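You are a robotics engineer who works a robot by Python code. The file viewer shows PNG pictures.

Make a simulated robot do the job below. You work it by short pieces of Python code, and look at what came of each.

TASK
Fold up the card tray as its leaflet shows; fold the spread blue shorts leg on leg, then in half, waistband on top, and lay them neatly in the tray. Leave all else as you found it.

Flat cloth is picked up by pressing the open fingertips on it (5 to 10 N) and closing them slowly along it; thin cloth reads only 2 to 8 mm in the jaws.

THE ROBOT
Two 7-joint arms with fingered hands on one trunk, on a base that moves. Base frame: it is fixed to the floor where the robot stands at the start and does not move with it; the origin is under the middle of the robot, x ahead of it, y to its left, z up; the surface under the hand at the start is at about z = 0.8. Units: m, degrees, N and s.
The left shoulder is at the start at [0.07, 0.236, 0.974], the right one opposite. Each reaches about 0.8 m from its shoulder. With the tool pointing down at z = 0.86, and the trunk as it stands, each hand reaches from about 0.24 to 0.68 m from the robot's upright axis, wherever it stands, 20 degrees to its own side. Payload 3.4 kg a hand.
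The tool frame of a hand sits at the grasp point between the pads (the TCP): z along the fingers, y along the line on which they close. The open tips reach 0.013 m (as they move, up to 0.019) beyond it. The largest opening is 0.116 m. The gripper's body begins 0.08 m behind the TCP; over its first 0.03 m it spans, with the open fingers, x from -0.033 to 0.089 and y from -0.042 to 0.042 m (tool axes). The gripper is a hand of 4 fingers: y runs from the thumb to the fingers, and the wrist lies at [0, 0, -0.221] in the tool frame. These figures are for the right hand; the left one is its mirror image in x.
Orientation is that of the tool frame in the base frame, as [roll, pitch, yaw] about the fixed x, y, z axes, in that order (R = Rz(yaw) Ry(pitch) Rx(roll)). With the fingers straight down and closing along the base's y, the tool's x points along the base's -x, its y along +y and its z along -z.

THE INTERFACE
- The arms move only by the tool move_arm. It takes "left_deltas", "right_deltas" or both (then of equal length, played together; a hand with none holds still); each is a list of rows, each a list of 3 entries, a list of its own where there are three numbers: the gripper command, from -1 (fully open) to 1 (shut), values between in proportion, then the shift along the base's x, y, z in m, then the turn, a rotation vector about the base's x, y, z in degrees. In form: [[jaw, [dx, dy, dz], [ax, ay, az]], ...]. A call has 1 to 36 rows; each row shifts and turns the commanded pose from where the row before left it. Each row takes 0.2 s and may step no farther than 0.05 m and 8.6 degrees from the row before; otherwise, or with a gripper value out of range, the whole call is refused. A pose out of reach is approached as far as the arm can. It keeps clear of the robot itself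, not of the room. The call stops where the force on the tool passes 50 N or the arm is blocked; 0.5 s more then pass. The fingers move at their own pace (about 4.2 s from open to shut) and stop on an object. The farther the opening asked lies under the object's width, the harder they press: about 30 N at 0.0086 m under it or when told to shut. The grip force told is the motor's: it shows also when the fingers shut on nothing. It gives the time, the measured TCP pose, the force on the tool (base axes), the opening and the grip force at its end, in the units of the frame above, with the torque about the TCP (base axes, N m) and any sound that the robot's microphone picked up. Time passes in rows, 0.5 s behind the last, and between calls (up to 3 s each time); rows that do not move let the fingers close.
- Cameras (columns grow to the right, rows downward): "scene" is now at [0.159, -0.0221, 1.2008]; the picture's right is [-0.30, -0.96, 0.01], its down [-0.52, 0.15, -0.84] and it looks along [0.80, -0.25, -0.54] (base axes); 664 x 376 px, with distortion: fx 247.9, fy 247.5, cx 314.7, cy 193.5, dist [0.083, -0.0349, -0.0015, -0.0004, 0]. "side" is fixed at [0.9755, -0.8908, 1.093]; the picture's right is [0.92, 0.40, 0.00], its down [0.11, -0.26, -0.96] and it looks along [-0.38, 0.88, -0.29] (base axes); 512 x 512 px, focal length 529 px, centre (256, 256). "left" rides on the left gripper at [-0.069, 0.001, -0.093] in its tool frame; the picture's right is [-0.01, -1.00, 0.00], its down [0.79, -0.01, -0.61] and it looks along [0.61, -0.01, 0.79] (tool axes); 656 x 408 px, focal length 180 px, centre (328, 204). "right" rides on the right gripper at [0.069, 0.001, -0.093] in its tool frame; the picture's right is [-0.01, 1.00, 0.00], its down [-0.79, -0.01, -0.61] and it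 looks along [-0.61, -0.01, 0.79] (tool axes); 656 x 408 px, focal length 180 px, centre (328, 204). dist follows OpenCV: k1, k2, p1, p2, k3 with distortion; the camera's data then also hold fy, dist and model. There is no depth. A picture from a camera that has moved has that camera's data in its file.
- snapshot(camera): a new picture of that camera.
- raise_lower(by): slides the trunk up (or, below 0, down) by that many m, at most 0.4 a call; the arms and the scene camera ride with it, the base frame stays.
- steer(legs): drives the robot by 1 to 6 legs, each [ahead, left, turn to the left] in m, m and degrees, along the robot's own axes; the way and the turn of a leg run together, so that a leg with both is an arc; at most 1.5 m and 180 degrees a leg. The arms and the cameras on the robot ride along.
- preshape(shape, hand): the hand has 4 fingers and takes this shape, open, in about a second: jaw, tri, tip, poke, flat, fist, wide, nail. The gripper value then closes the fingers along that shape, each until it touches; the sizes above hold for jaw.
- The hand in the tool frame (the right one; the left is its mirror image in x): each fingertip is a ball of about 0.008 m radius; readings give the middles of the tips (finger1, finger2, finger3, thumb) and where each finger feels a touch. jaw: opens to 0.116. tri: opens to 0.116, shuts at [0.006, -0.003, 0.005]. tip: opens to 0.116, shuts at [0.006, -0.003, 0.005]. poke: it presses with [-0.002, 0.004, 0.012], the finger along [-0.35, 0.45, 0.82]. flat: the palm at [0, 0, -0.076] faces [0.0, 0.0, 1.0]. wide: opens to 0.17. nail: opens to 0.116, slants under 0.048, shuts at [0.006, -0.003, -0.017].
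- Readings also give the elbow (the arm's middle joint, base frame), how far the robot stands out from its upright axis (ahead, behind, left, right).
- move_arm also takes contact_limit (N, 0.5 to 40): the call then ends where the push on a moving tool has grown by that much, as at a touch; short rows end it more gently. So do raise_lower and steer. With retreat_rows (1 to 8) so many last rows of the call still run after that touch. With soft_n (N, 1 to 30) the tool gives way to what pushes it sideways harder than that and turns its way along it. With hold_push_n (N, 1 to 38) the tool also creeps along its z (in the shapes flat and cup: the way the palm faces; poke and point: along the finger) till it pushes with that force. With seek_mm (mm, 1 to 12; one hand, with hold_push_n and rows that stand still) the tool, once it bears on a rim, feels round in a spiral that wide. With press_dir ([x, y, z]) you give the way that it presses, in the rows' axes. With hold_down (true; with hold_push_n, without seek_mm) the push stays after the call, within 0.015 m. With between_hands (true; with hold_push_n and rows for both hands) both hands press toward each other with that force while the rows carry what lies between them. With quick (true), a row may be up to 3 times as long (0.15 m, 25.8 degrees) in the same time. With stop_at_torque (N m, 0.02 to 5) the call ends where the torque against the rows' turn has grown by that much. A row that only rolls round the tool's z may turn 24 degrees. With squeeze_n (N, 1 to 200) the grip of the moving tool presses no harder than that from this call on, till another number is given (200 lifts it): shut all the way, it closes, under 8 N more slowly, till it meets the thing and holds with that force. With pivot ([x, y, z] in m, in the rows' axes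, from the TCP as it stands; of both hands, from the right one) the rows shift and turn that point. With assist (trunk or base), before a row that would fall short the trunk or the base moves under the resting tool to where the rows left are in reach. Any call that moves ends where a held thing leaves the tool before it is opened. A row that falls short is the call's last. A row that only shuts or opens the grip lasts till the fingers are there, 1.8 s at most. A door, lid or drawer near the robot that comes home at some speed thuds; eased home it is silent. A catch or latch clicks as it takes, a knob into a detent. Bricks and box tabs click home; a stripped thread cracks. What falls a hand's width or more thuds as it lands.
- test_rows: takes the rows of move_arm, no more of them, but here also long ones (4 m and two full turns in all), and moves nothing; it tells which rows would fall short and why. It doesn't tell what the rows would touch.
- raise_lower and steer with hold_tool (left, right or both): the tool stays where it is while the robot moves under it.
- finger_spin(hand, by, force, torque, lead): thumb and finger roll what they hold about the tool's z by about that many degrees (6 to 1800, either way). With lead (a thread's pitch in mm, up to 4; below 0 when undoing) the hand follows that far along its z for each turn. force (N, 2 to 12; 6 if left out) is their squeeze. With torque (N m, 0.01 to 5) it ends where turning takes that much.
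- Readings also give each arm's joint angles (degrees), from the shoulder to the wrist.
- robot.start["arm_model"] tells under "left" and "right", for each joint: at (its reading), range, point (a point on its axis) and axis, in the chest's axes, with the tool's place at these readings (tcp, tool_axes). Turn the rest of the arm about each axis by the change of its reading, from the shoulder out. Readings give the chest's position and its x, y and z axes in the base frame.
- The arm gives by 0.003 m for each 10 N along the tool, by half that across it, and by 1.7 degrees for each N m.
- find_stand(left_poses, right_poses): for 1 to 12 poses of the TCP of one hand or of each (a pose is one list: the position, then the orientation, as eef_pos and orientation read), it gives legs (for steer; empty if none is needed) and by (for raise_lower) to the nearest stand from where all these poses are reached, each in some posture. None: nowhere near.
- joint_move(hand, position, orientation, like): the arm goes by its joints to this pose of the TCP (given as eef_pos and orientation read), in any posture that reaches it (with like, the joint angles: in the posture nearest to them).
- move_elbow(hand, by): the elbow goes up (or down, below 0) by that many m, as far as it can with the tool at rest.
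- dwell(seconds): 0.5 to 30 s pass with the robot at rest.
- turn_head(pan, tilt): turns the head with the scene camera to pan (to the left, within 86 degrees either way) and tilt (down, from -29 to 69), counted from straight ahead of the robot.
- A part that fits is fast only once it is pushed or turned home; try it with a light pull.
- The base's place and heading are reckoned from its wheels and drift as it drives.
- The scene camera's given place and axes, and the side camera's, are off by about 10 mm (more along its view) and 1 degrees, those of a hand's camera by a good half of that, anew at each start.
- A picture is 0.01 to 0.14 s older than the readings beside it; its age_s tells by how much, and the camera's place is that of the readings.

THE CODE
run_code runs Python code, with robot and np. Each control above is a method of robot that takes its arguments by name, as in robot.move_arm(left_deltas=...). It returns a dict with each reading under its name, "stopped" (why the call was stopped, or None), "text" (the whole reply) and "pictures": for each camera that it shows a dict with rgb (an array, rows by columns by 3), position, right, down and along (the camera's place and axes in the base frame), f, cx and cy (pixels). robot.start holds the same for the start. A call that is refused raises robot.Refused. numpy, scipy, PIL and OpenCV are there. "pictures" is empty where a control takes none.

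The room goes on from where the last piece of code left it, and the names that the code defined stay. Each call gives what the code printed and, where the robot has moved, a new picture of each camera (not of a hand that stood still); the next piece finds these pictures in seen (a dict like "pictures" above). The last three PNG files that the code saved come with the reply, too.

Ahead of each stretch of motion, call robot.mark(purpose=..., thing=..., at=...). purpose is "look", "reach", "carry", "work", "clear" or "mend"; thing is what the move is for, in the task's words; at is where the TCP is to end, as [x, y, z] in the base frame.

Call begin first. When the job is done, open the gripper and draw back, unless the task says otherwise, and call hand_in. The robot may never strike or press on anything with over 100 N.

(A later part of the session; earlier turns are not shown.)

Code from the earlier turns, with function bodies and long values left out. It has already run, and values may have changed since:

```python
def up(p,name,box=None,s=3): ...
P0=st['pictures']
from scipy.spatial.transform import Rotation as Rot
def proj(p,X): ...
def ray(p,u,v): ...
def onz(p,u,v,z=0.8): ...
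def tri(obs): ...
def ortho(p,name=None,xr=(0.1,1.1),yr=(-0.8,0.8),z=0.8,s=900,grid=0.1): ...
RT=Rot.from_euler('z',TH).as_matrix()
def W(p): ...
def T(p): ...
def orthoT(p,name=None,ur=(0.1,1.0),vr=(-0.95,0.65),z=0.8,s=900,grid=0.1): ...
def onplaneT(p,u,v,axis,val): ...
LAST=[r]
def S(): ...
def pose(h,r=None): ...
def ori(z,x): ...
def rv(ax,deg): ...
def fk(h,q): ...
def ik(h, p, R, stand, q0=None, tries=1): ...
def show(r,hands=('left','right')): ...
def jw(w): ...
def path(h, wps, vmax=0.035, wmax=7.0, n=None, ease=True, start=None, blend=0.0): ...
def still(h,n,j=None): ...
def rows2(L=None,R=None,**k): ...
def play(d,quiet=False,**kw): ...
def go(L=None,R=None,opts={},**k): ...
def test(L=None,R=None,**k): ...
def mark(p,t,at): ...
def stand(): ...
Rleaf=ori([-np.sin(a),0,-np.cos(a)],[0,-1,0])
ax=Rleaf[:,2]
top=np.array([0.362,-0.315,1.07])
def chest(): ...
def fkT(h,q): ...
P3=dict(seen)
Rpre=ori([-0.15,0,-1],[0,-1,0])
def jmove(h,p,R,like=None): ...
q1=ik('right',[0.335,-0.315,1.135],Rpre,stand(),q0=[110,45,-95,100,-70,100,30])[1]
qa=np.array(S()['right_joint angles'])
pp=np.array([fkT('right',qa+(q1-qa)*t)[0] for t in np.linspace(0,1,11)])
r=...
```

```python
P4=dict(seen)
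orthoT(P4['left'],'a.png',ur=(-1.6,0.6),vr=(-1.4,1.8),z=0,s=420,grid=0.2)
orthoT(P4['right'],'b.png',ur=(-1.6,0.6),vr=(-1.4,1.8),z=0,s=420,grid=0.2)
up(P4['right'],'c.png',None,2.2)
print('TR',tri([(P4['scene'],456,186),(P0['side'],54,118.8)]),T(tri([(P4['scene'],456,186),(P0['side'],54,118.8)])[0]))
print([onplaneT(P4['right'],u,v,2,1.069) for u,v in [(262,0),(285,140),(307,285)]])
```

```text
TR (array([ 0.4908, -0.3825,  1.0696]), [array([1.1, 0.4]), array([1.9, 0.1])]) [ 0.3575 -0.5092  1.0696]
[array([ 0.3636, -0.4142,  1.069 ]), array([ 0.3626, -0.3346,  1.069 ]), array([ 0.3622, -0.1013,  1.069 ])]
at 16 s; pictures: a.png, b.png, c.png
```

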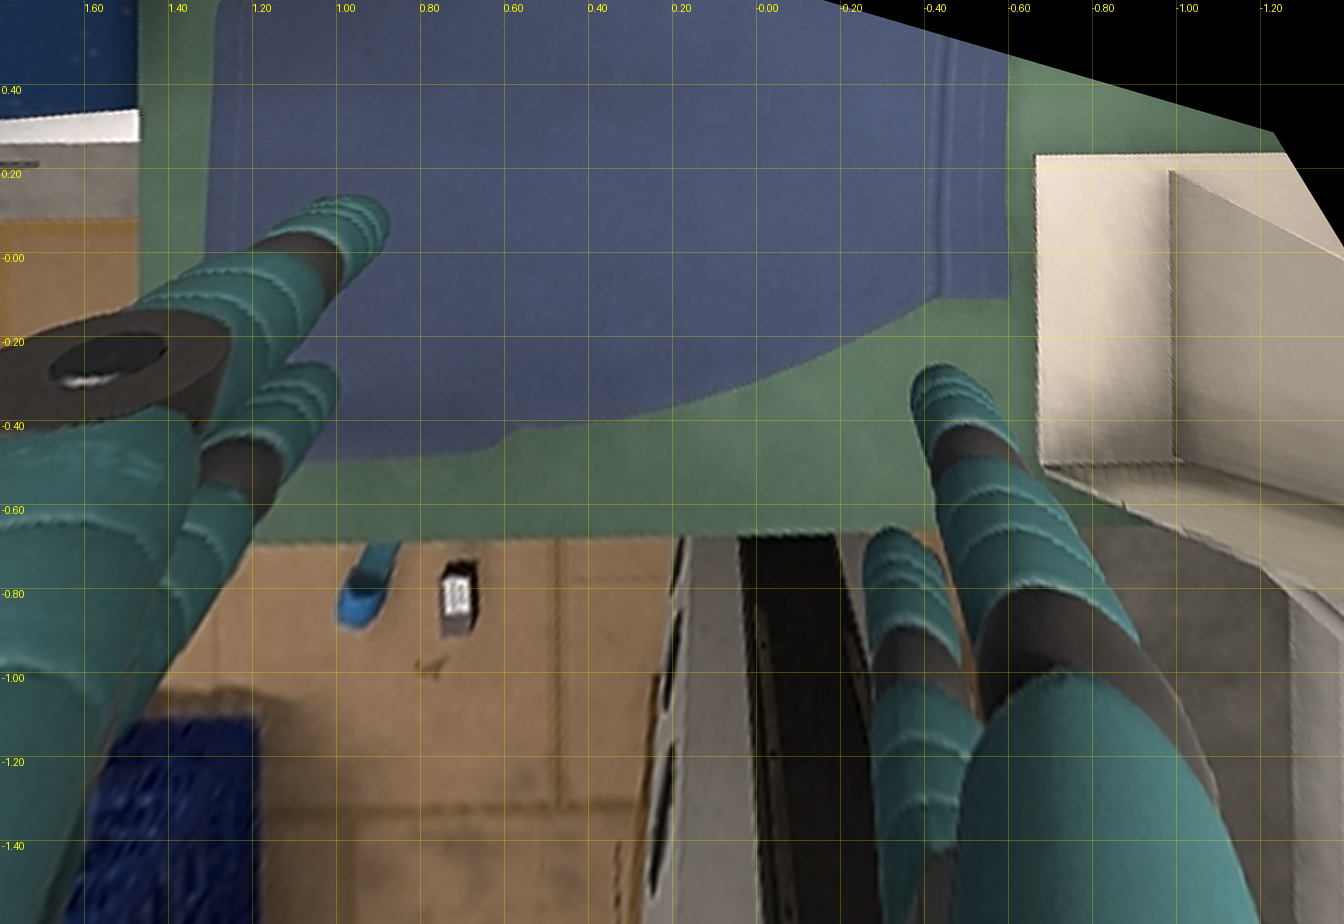

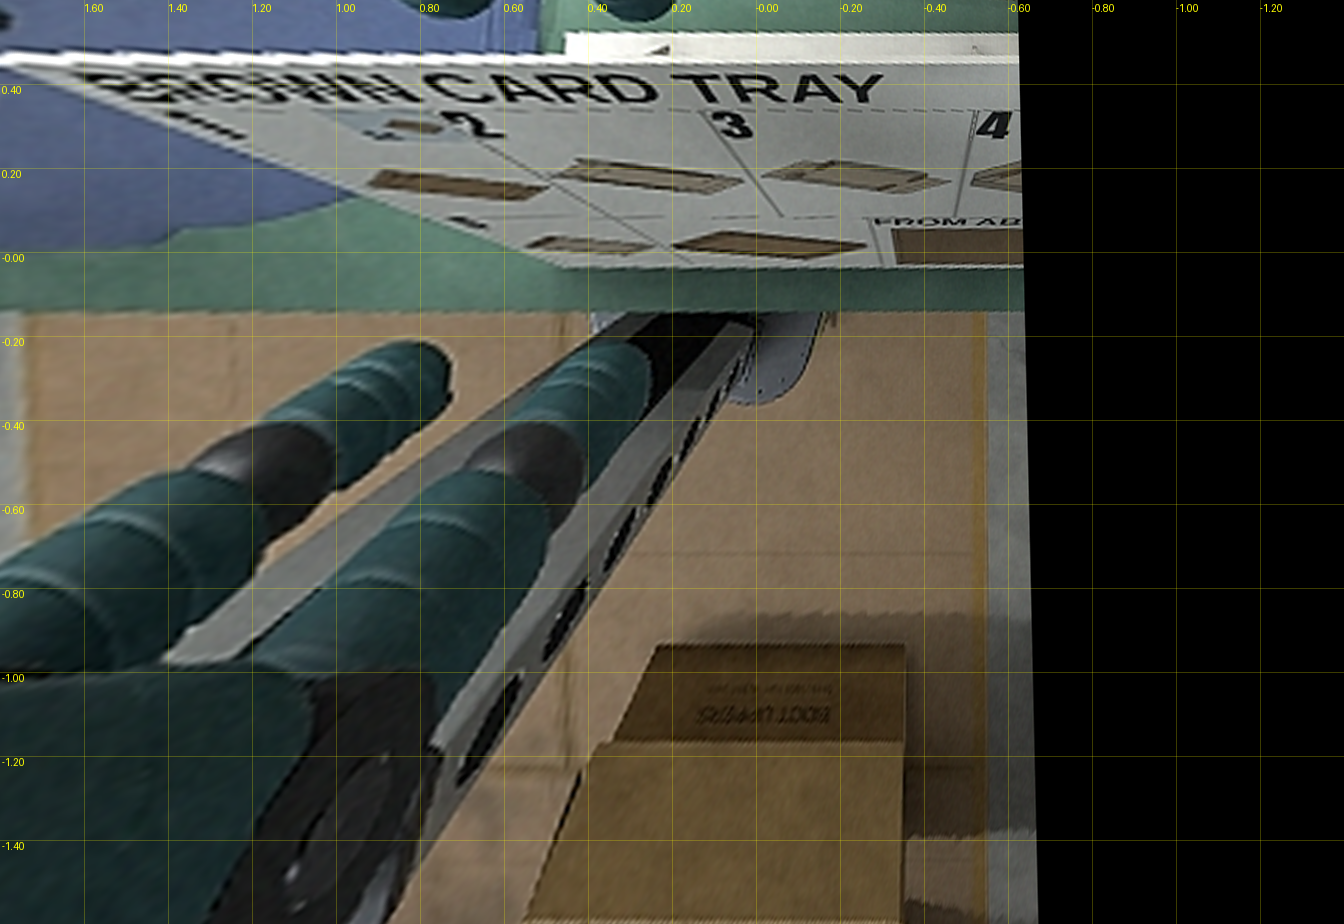

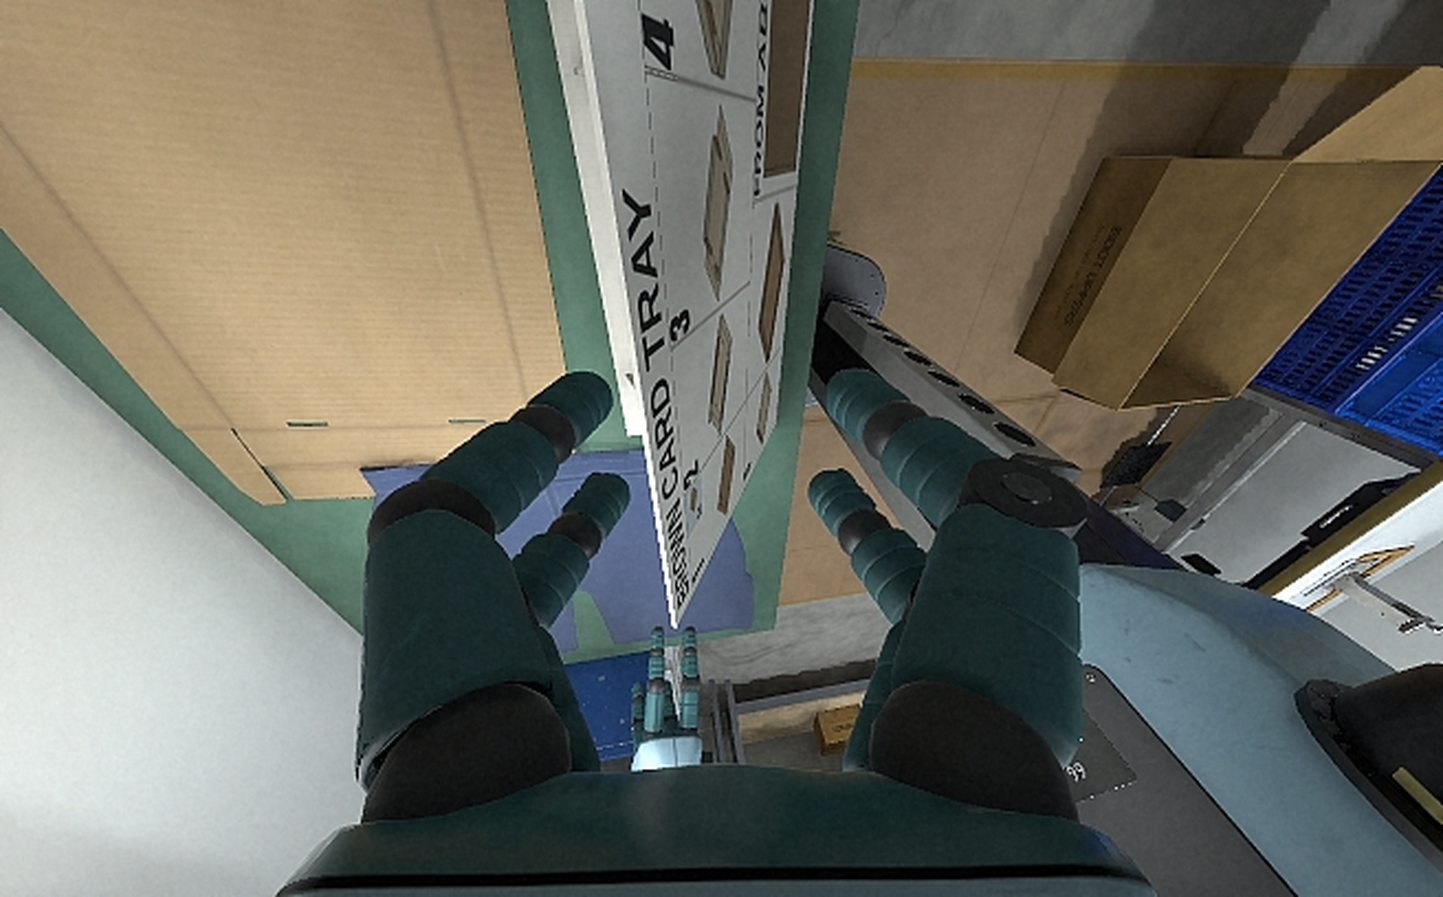

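```python
a=np.radians(28);Rleaf=ori([-np.sin(a),0,-np.cos(a)],[0,-1,0]);ax=Rleaf[:,2]
top=np.array([0.362,-0.313,1.069]);gl=top+0.022*ax
mark('reach','leaflet',gl)
R_=[(top-0.028*ax,Rleaf,jw(0.04)),(gl,Rleaf,jw(0.03))]
test(R=R_,vmax=0.02)
r=go(R=R_,vmax=0.02)
if not r['stopped']:
    r=play({'right_deltas':still('right',6,1.0)},squeeze_n=18)
```

```text
7 rows: every row is in reach
right fingertips at the last pose, as now bent (base frame): [[0.399, -0.225, 1.064], [0.388, -0.189, 1.064], [0.452, -0.169, 1.028], [0.463, -0.206, 1.027]]
t 18.1 stopped: None
  right p [ 0.3512 -0.3124  1.0494] z [-0.47  0.   -0.88] x [-0. -1. -0.] F [ 0.9 -0.7  0.5] w 0.0292 g 0.1 q [106, 38, -111, 90, -63, 102, 32] el [ 0.17 -0.45  1.3 ]
   right joints allow a turn about the tool's z of : [150.0, -200.0]
t 20.5 stopped: None
  right p [ 0.3514 -0.3124  1.0494] z [-0.47  0.   -0.88] x [-0. -1. -0.] F [ 1.9 -0.6  0.5] w 0.0 g 18.3 q [106, 38, -111, 90, -63, 102, 32] el [ 0.17 -0.45  1.3 ]
   left_mean force : [0.39, -0.31, 0.16]
   right_mean force : [1.38, -0.07, 0.52]
   right_touch : [[0.0187, 0.0016, 0.0037], [-0.0189, 0.0019, 0.0036], [-0.0192, -0.0014, 0.0041], [0.0183, -0.0006, 0.0044]]
   right joints allow a turn about the tool's z of : [150.0, -200.0]
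at 21 s; pictures: scene, right, side
```

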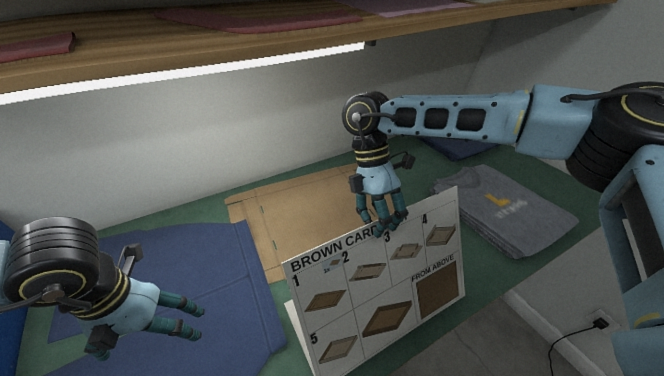

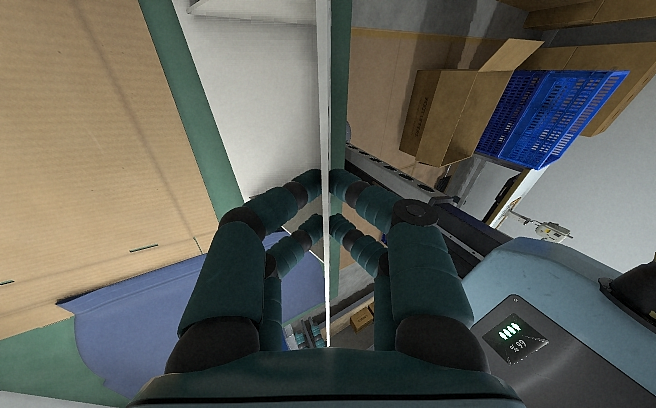

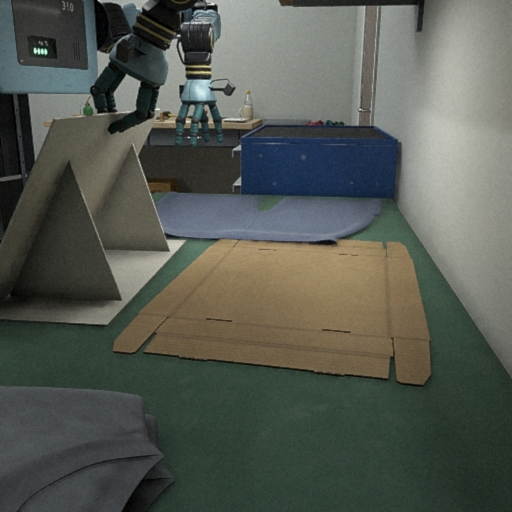

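```python
mark('carry','leaflet',gl+[0,0,0.03])
r=go(R=[(gl+[0,0,0.03],Rleaf)],vmax=0.006,opts=dict(contact_limit=9))
print(r['right_wrist_torque'],r['right_fingertips'])
```

```text
t 22.5 stopped: None
  right p [ 0.3523 -0.3136  1.0799] z [-0.47  0.   -0.88] x [-0. -1. -0.] F [ 0.5 -0.5 -2.8] w 0.0003 g 18.0 q [109, 38, -110, 90, -61, 106, 32] el [ 0.17 -0.45  1.31]
   right_touch : [[0.0188, 0.0027, 0.004], [-0.0191, 0.0025, 0.0028], [-0.0195, -0.0014, 0.0041], [0.019, -0.0011, 0.0036]]
   right joints allow a turn about the tool's z of : [150.0, -200.0]
[0.02, 0.0, -0.03] [[0.0193, 0.0065, 0.0042], [-0.0191, 0.0072, 0.0044], [-0.0188, -0.0056, 0.004], [0.019, -0.0064, 0.0037]]
at 22 s; pictures: scene, right, side
```

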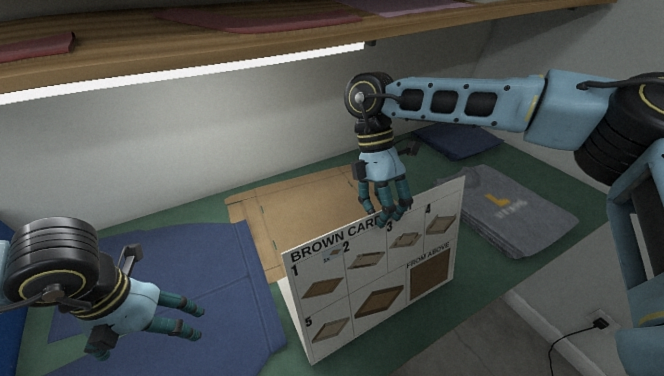

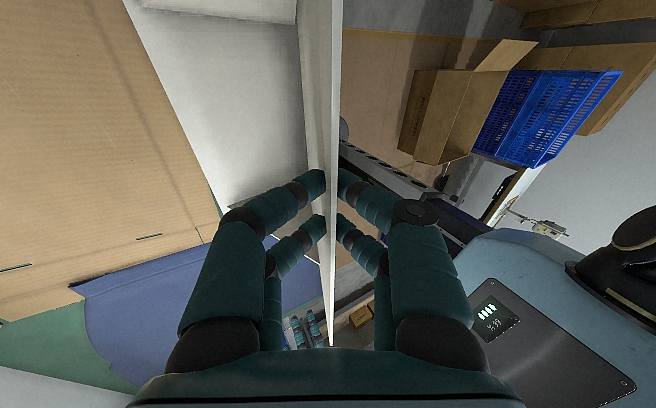

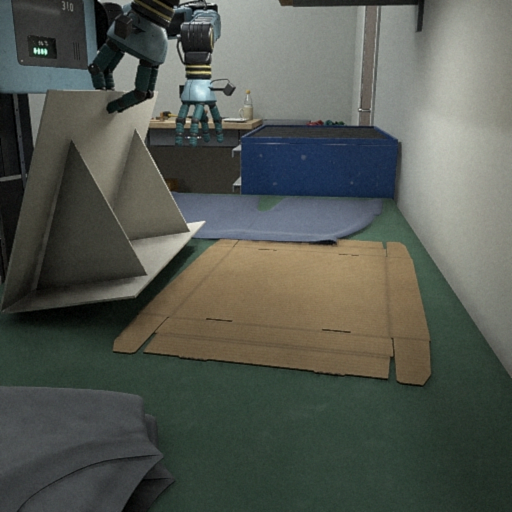

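```python
def legs_to(pts,st=None):
    u,v,h,_=st or stand();out=[]
    for (a,b,c) in pts:
        ph=np.radians(c-h);d=rv([0,0,1],-(h+(c-h)/2))@[a-u,b-v,0]
        k=1/np.sinc(ph/2/np.pi);out.append([float(d[0]*k),float(d[1]*k),float(c-h)]);u,v,h=a,b,c
    return out
a=np.radians(15);Rhang=ori([-np.sin(a),0,-np.cos(a)],[0,-1,0])
mark('carry','leaflet',[0.61,0.80,1.25])
r=go(R=[([0.352,-0.313,1.125],Rhang)],vmax=0.015,wmax=4)
if not r['stopped']:
    r=robot.raise_lower(by=0.18);show(r,['right'])
```

```text
t 23.9 stopped: None
  right p [ 0.3517 -0.3126  1.1252] z [-0.26 -0.   -0.97] x [-0. -1.  0.] F [ 1.4 -0.2 -2.6] w 0.0 g 18.2 q [116, 46, -105, 100, -63, 102, 36] el [ 0.13 -0.47  1.33]
   right_touch : [[0.0192, 0.0021, 0.0034], [-0.0189, 0.0017, 0.0041], [-0.019, -0.0013, 0.0046], [0.019, -0.0014, 0.004]]
   right joints allow a turn about the tool's z of : [150.0, -210.0]
t 26.5 stopped: None
  right p [ 0.3519 -0.3123  1.3037] z [-0.26  0.   -0.96] x [-0. -1.  0.] F [ 0.2 -0.7 -2.2] w 0.0 g 18.1 q [116, 46, -106, 101, -63, 102, 36] el [ 0.13 -0.47  1.51]
   right_touch : [[0.0193, 0.0026, 0.0042], [-0.0193, 0.0017, 0.0038], [-0.0186, -0.0008, 0.0036], [0.0195, -0.0006, 0.0031]]
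at 26 s; pictures: scene, right, left, side
```

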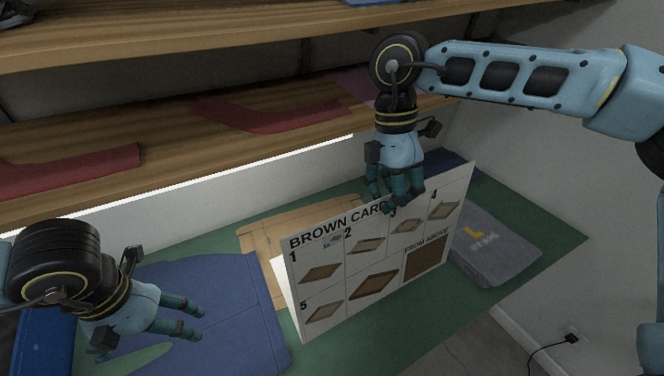

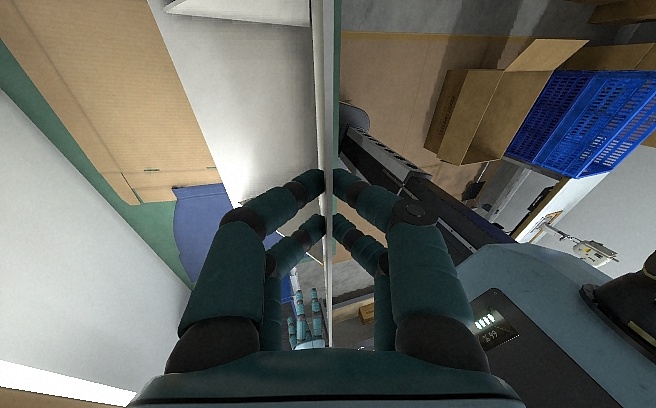

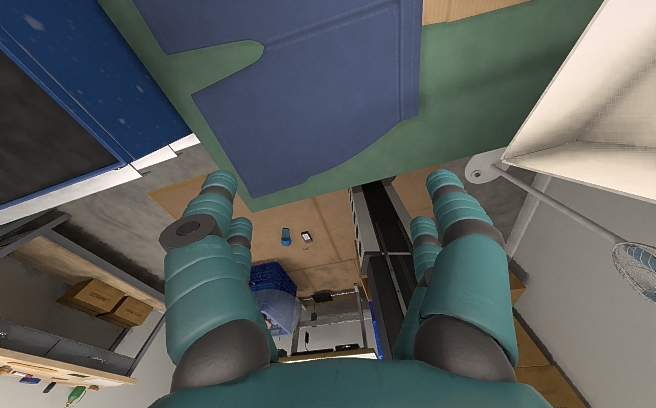

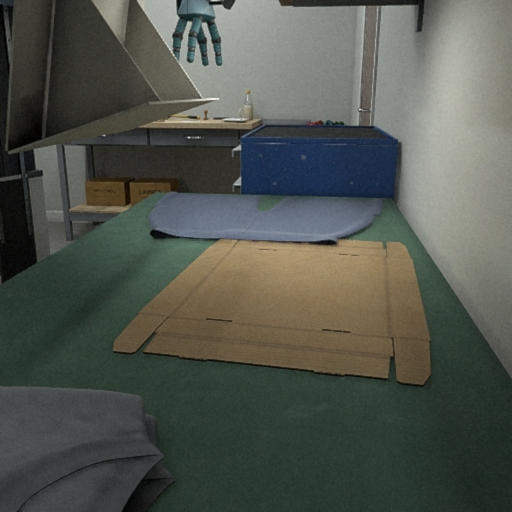

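```python
P5=dict(seen)
lg=legs_to([(-0.17,0.16,8),(-0.18,0.44,40),(-0.11,0.70,73)]);print(lg)
mark('carry','leaflet',[0.61,0.80,1.25])
r=robot.steer(legs=lg);show(r,['right']);print(stand())
r=robot.turn_head(pan=-65,tilt=45);LAST[0]=r
```

```text
[[-0.1796971075156149, 0.14765948212577742, 25.1], [0.10612474172998054, 0.2632684807969767, 32.0], [0.25901114292361554, 0.08631978441611969, 33.0]]
t 32.5 stopped: None
  right p [0.2089 1.0425 1.3049] z [ 0.   -0.26 -0.97] x [1. 0. 0.] F [ 0.6  0.6 -2.1] w 0.0 g 18.0 q [116, 43, -106, 98, -63, 101, 36] el [0.36 0.83 1.51]
   right_touch : [[0.0183, 0.0008, 0.0039], [-0.0193, 0.0009, 0.0045], [-0.0195, -0.002, 0.004], [0.0188, -0.0016, 0.0044]]
(np.float64(-0.10545469867752036), np.float64(0.690399128422707), np.float64(73.3), 1.4278)
at 34 s; pictures: scene, right, left, side
```

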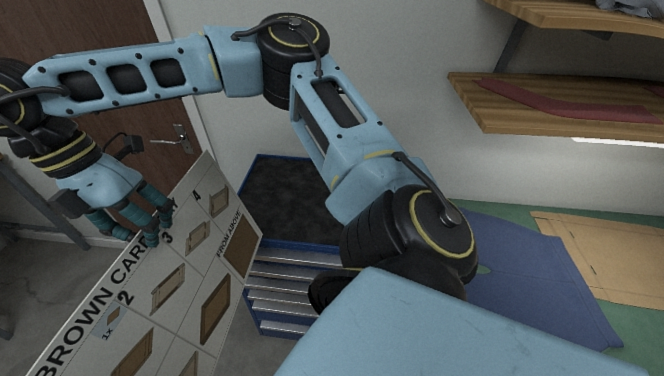

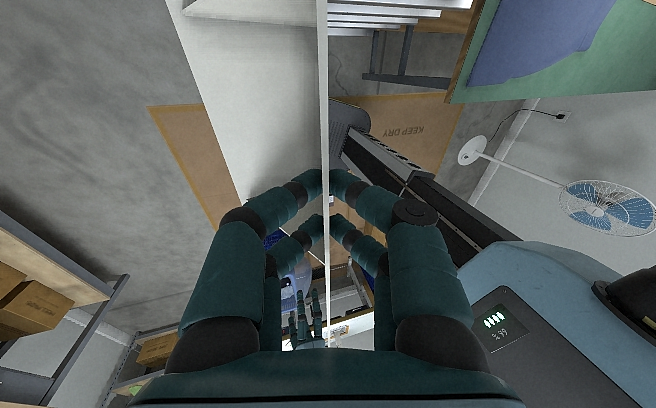

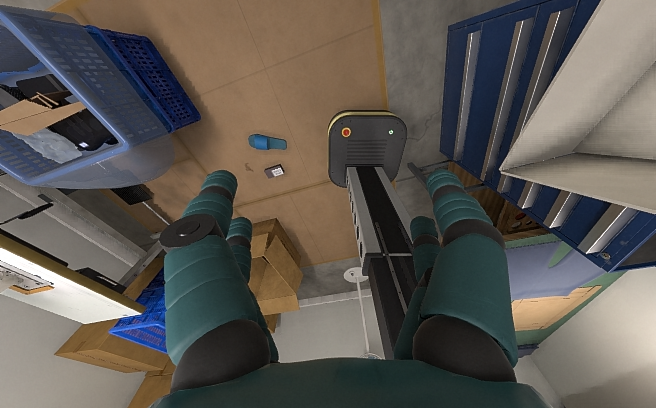

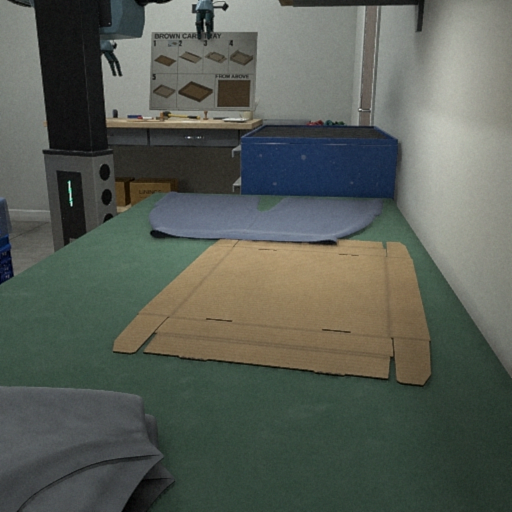

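```python
P6=dict(seen)
orthoT(P6['scene'],'a.png',ur=(0.1,1.0),vr=(-0.1,1.4),z=0.972)
orthoT(P6['scene'],'b.png',ur=(0.1,1.0),vr=(-0.8,0.7),z=0.8)
up(P6['side'],'c.png',(140,20,270,120),10)
Rz90=rv([0,0,1],90)
test(R=[([0.42,0.93,1.30],None),([0.625,0.76,1.29],Rz90@Rhang),([0.625,0.76,1.245],None),([0.625,0.83,1.22],Rz90@Rleaf)],vmax=0.03)
```

```text
23 rows: right hand would fall short: row 12, 13, 14, 15, 16, 17, 18 (row 12: joint 3, 6 at its end (1 is at the shoulder); short by 0.016 m and 0.0 degrees; another posture of the arm reaches the last pose; with assist the robot looks for a place from which the rows are in reach)
right fingertips at the last pose, as now bent (base frame): [[0.374, 0.975, 1.22], [0.338, 0.963, 1.22], [0.335, 0.974, 1.214], [0.371, 0.986, 1.214]]
at 34 s; pictures: scene, side, a.png, b.png, c.png
```

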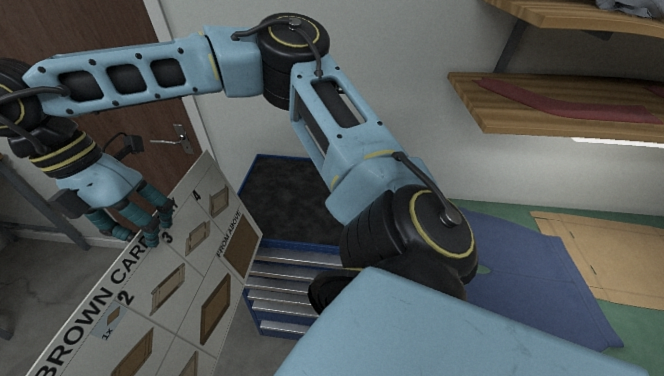

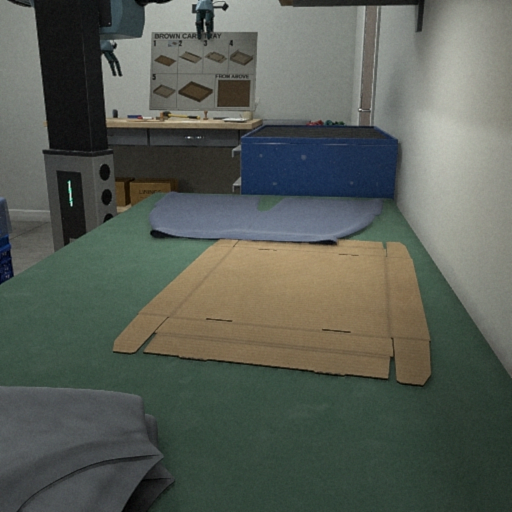

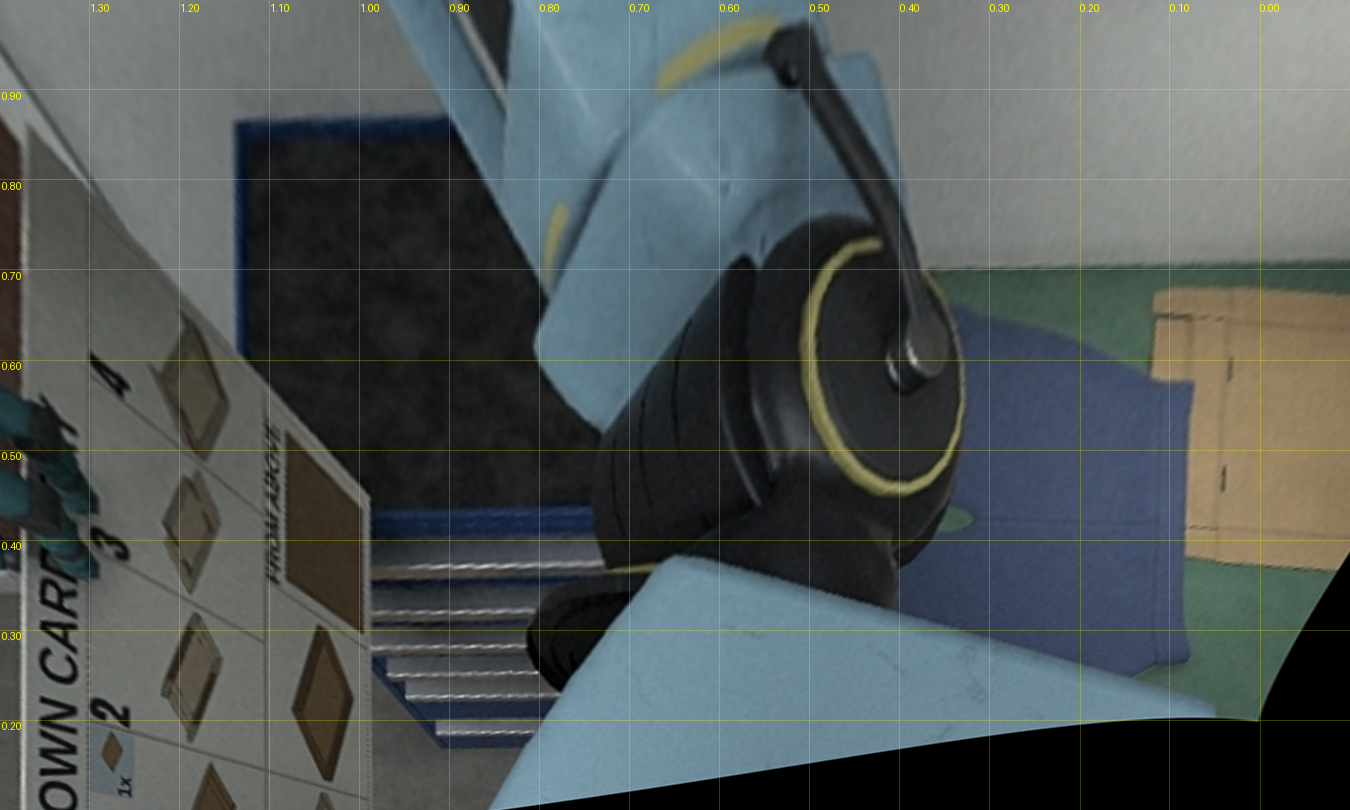

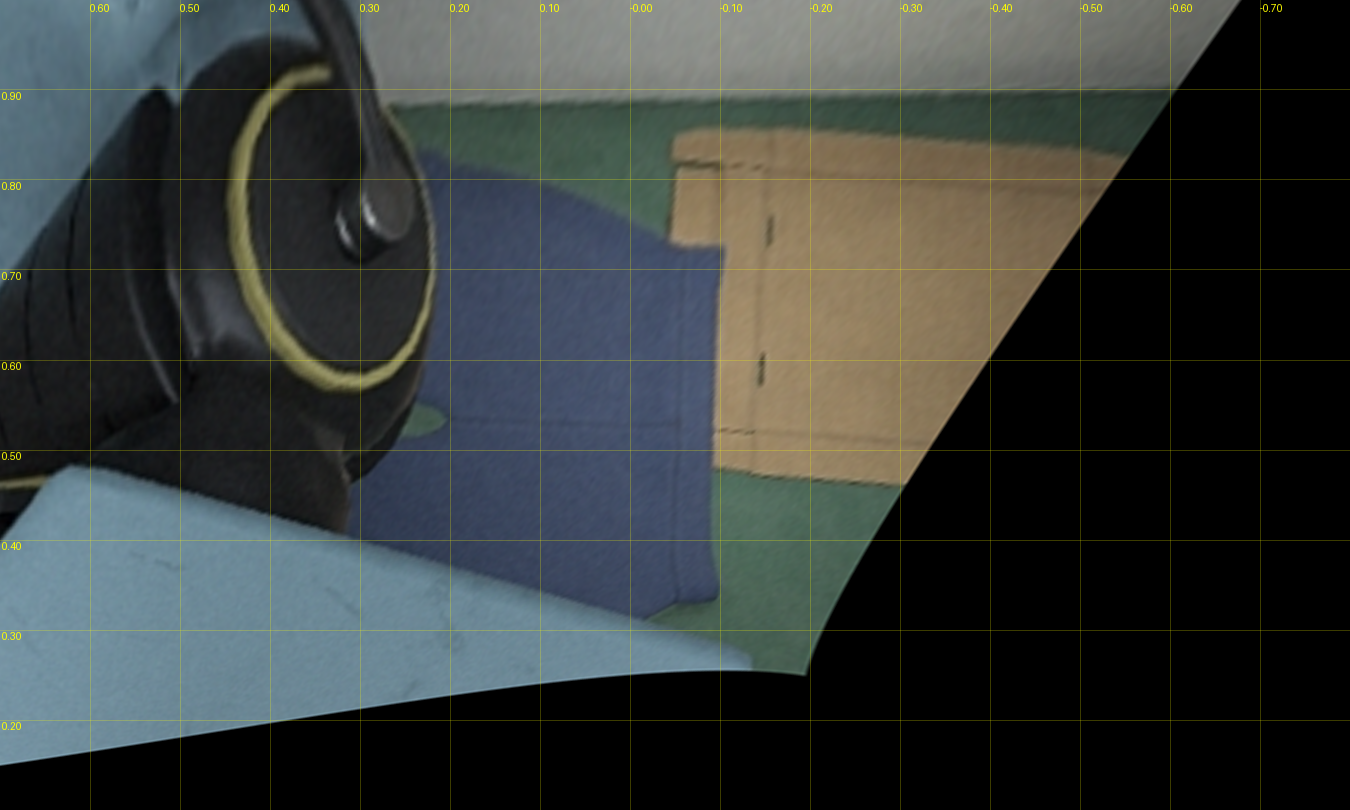

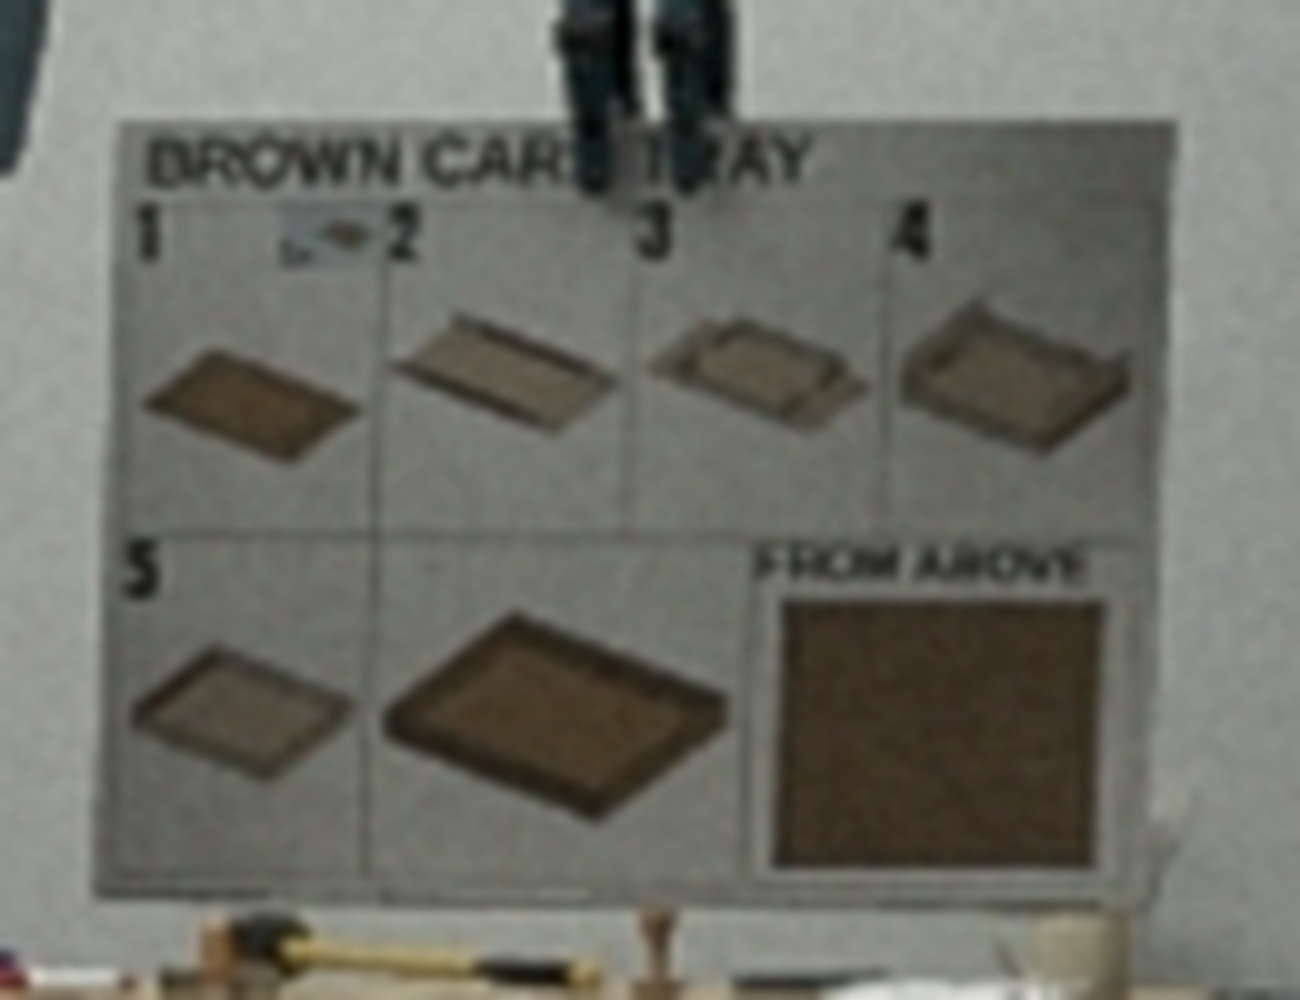

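```python
for uu,vv in [(0.60,0.80),(0.60,0.84),(0.59,0.82)]:
    test(R=[([0.42,0.95,1.30],None),([uu,vv,1.28],Rz90@Rhang),([uu,vv,1.245],None),([uu,vv+0.065,1.22],Rz90@Rleaf),([uu,vv+0.085,1.27],None)],vmax=0.03)
```

```text
23 rows: right hand would fall short: row 14, 15, 16 (row 14: joint 3, 6 at its end (1 is at the shoulder); short by 0.02 m and 0.0 degrees; another posture of the arm reaches the last pose; with assist the robot looks for a place from which the rows are in reach)
right fingertips at the last pose, as now bent (base frame): [[0.335, 1.02, 1.269], [0.298, 1.009, 1.269], [0.295, 1.019, 1.264], [0.331, 1.031, 1.263]]
22 rows: every row is in reach
right fingertips at the last pose, as now bent (base frame): [[0.322, 1.059, 1.269], [0.286, 1.048, 1.269], [0.283, 1.058, 1.263], [0.319, 1.07, 1.263]]
22 rows: every row is in reach
right fingertips at the last pose, as now bent (base frame): [[0.319, 1.037, 1.27], [0.283, 1.026, 1.27], [0.28, 1.036, 1.264], [0.316, 1.048, 1.264]]
at 34 s; pictures: scene, side
```

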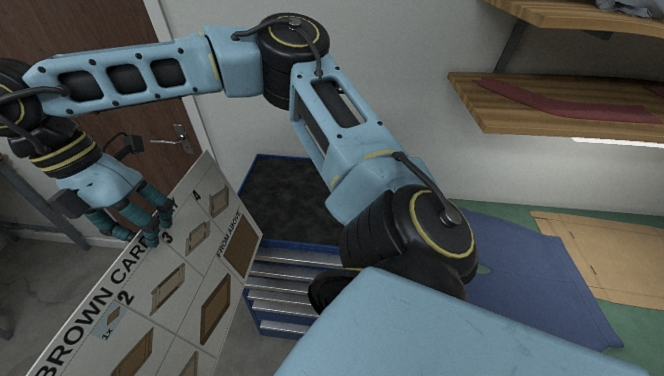

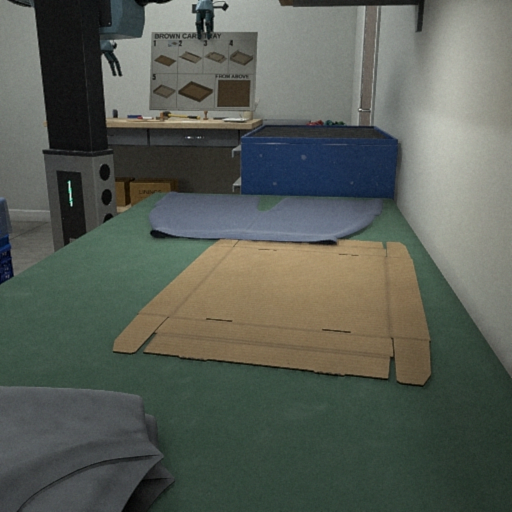

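```python
uu,vv=0.60,0.84
mark('carry','leaflet',[uu,vv+0.064,1.222])
r=go(R=[([0.42,0.95,1.30],None),([uu,vv,1.275],Rz90@Rhang)],vmax=0.03,blend=1)
f0=r['right_wrist_force'][2]
r=go(R=[([uu,vv,1.252],None),([uu,vv+0.033,1.239],None),([uu,vv+0.064,1.222],Rz90@Rleaf)],vmax=0.006,opts=dict(contact_limit=5))
```

```text
t 38.9 stopped: None
  right p [0.5989 0.8405 1.2757] z [ 0.   -0.26 -0.97] x [1. 0. 0.] F [ 0.6  0.6 -2.8] w 0.0 g 18.4 q [116, 86, -107, 72, -100, 112, -34] el [0.41 0.66 1.44]
   right_touch : [[0.0191, 0.0017, 0.0033], [-0.0192, 0.0008, 0.003], [-0.0189, -0.0017, 0.004], [0.0184, -0.0023, 0.0051]]
   right joints allow a turn about the tool's z of : [200.0, -130.0]
t 43.4 stopped: None
  right p [0.5999 0.905  1.2221] z [-0.01 -0.47 -0.88] x [ 1.   -0.01 -0.01] F [ 0.5  1.3 -1.9] w 0.0 g 18.6 q [103, 60, -118, 45, -89, 106, -36] el [0.4  0.77 1.45]
   right_touch : [[0.0185, 0.0011, 0.0036], [-0.0189, 0.0015, 0.004], [-0.0189, -0.0021, 0.0042], [0.0187, -0.0018, 0.0042]]
   right joints allow a turn about the tool's z of : [210.0, -130.0]
at 43 s; pictures: scene, right, side
```

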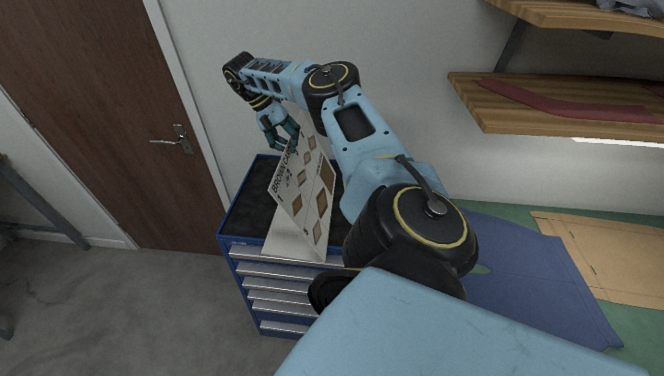

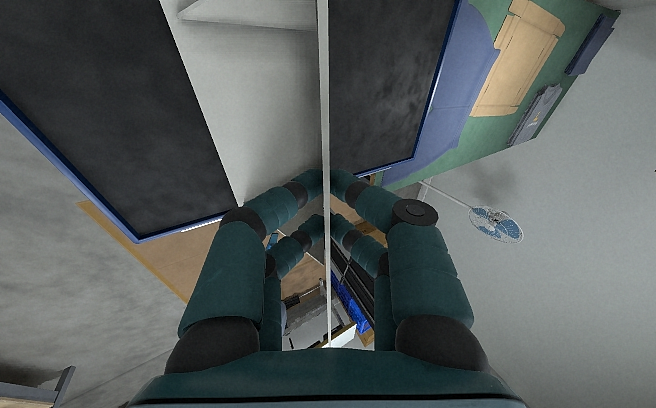

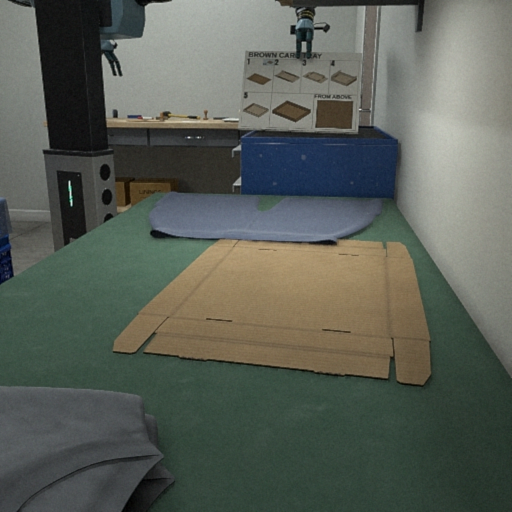

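```python
r=go(R=[([uu,vv+0.065,1.215],None)],vmax=0.002,opts=dict(contact_limit=3.5))
```

```text
t 45.0 stopped: None
  right p [0.5996 0.9044 1.2155] z [-0.01 -0.47 -0.88] x [ 1.   -0.01 -0.01] F [ 0.7  2.9 -0.2] w 0.0 g 17.9 q [102, 60, -118, 45, -89, 105, -36] el [0.4  0.78 1.44]
   right_touch : [[0.0198, 0.0013, 0.0041], [-0.0192, 0.0012, 0.0031], [-0.0197, -0.002, 0.0038], [0.0185, -0.0023, 0.004]]
   right joints allow a turn about the tool's z of : [200.0, -130.0]
at 45 s; pictures: scene, right, side
```

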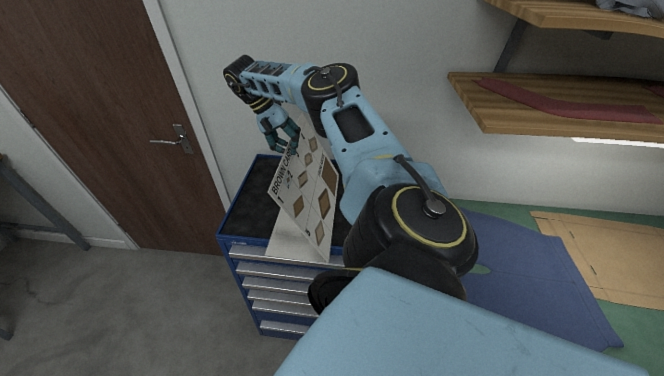

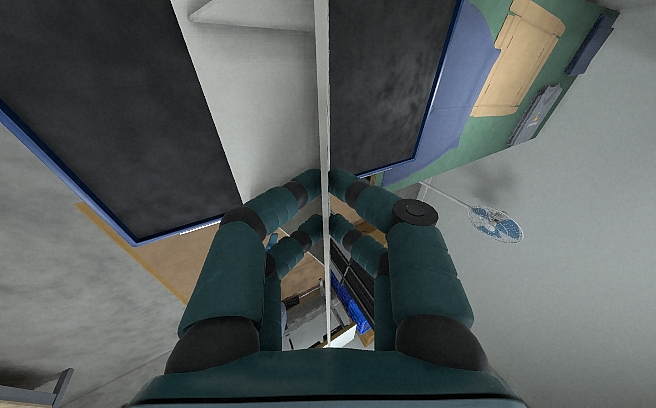

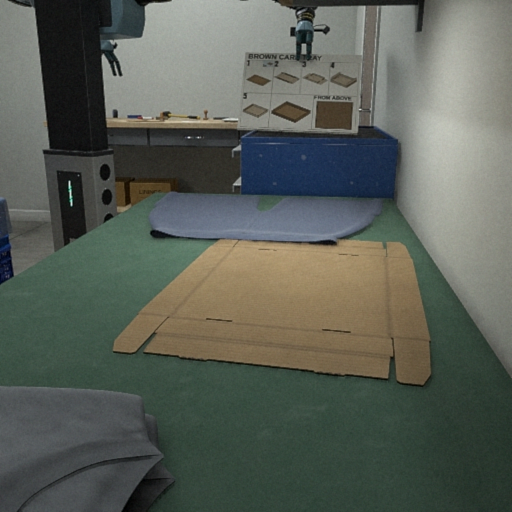

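```python
LEAF_PARK=pose('right')
def rel(p,R=None,st=None):
    u,v,h,_=st or stand();Rz=rv([0,0,1],h)
    return (np.array([u,v,0])+Rz@np.array(p,float), None if R is None else Rz@R)
RD=ori([0,0,-1],[0,-1,0])   # fingers down, closing along u
p,Rr=LEAF_PARK
mark('clear','leaflet',rel([0.40,-0.15,1.2])[0])
r=play({'right_deltas':still('right',6,jw(0.04))},squeeze_n=18)
pr,Rr2=rel([0.40,-0.15,1.17],RD);pl,Rl2=rel([0.40,0.15,1.17],RD)
R_=[(p-0.06*Rr[:,2],None),([0.50,0.93,1.29],Rz90@Rhang,jw(0.06)),([0.30,1.0,1.27],Rr2),(pr,Rr2)]
L_=[(pl,Rl2,jw(0.06))]
test(L=L_,R=R_,blend=1)
```

```text
t 47.1 stopped: None
  right p [0.5996 0.9043 1.2156] z [-0.   -0.47 -0.88] x [ 1. -0. -0.] F [0.5 1.8 0. ] w 0.0411 g 0.0 q [102, 60, -118, 45, -89, 105, -36] el [0.4  0.77 1.44]
   left_mean force : [0.09, 0.45, -0.05]
   right_mean force : [-0.2, 2.31, -0.18]
   right joints allow a turn about the tool's z of : [200.0, -130.0]
18 rows: every row is in reach
left fingertips at the last pose, as now bent (base frame): [[-0.476, 0.962, 1.165], [-0.438, 0.962, 1.165], [-0.439, 1.094, 1.165], [-0.477, 1.094, 1.165]]
right fingertips at the last pose, as now bent (base frame): [[-0.135, 1.002, 1.166], [-0.173, 1.003, 1.166], [-0.174, 1.058, 1.166], [-0.136, 1.059, 1.166]]
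at 47 s; pictures: scene, right, side
```

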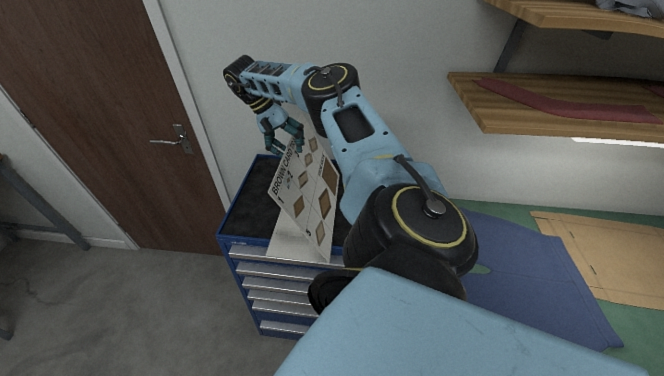

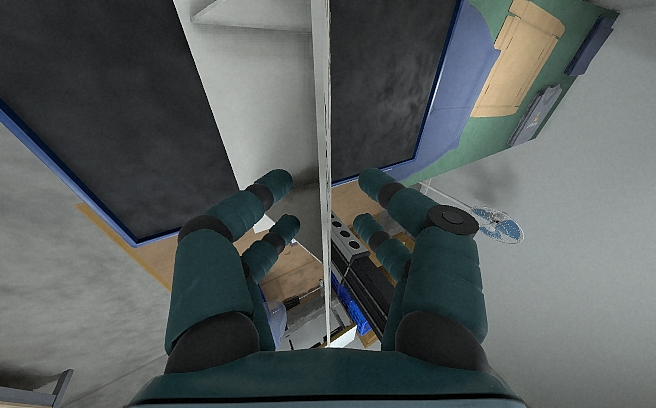

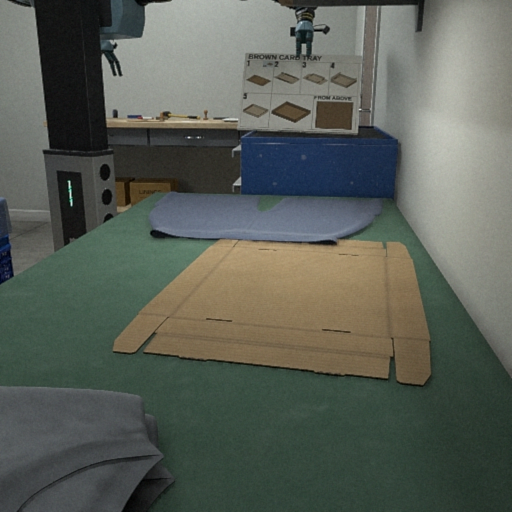

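```python
r=go(L=L_,R=R_,blend=1)
STAND_PARK=stand()
mark('reach','card tray',[0.40,-0.37,0.93])
lg=legs_to([(-0.17,0.44,40),(-0.15,0.10,10),(-0.01,-0.36,0)]);print(lg)
if not r['stopped']:
    r=robot.steer(legs=lg);show(r);print(stand())
    r=robot.raise_lower(by=-0.25);LAST[0]=r
    r=robot.turn_head(pan=0,tilt=52);show(r)
```

```text
t 52.1 stopped: None
  left p [-0.1363  1.1172  1.17  ] z [-0. -0. -1.] x [ 0.96 -0.29 -0.  ] F [ 0.1  0.5 -0.1] w 0.0595 g 0.1 q [112, 45, -120, 120, -83, 70, 70] el [-0.42  1.07  1.49]
  right p [0.1533 1.0307 1.1699] z [ 0.  0. -1.] x [ 0.96 -0.29  0.  ] F [0.2 0.  0.7] w 0.0588 g 0.1 q [107, 46, -115, 120, -86, 73, 71] el [0.37 0.83 1.47]
   left joints allow a turn about the tool's z of : [240.0, -100.0]
   right joints allow a turn about the tool's z of : [100.0, -240.0]
[[-0.2481268305060286, -0.08493125077358589, -33.3], [-0.12700994340543167, -0.320242678062538, -30.0], [0.09950185965497206, -0.47104901138815425, -10.0]]
t 59.2 stopped: None
  left p [ 0.3973 -0.1938  1.1698] z [-0.  0. -1.] x [ 0.01 -1.   -0.  ] F [0.6 0.1 0.5] w 0.0595 g 0.1 q [114, 47, -120, 125, -85, 71, 73] el [0.26 0.07 1.49]
  right p [ 0.3999 -0.4966  1.1694] z [ 0.  0. -1.] x [ 0.01 -1.   -0.  ] F [ 1.1 -0.2 -0.4] w 0.0588 g 0.0 q [109, 48, -115, 125, -87, 74, 74] el [ 0.27 -0.77  1.48]
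(np.float64(-0.0022555711448687117), np.float64(-0.349408002768698), np.float64(0.5), 1.4245)
t 64.7 stopped: None
  left p [ 0.3965 -0.1929  0.9198] z [-0.  0. -1.] x [ 0.01 -1.   -0.  ] F [0.2 0.4 0.7] w 0.0595 g 0.1 q [114, 47, -120, 124, -85, 71, 73] el [0.26 0.07 1.24]
  right p [ 0.3993 -0.4958  0.9199] z [ 0.  0. -1.] x [ 0.01 -1.   -0.  ] F [ 0.3 -0.1  0.5] w 0.0588 g 0.0 q [108, 48, -115, 124, -87, 74, 73] el [ 0.27 -0.77  1.23]
at 65 s; pictures: scene, right, left, side
```

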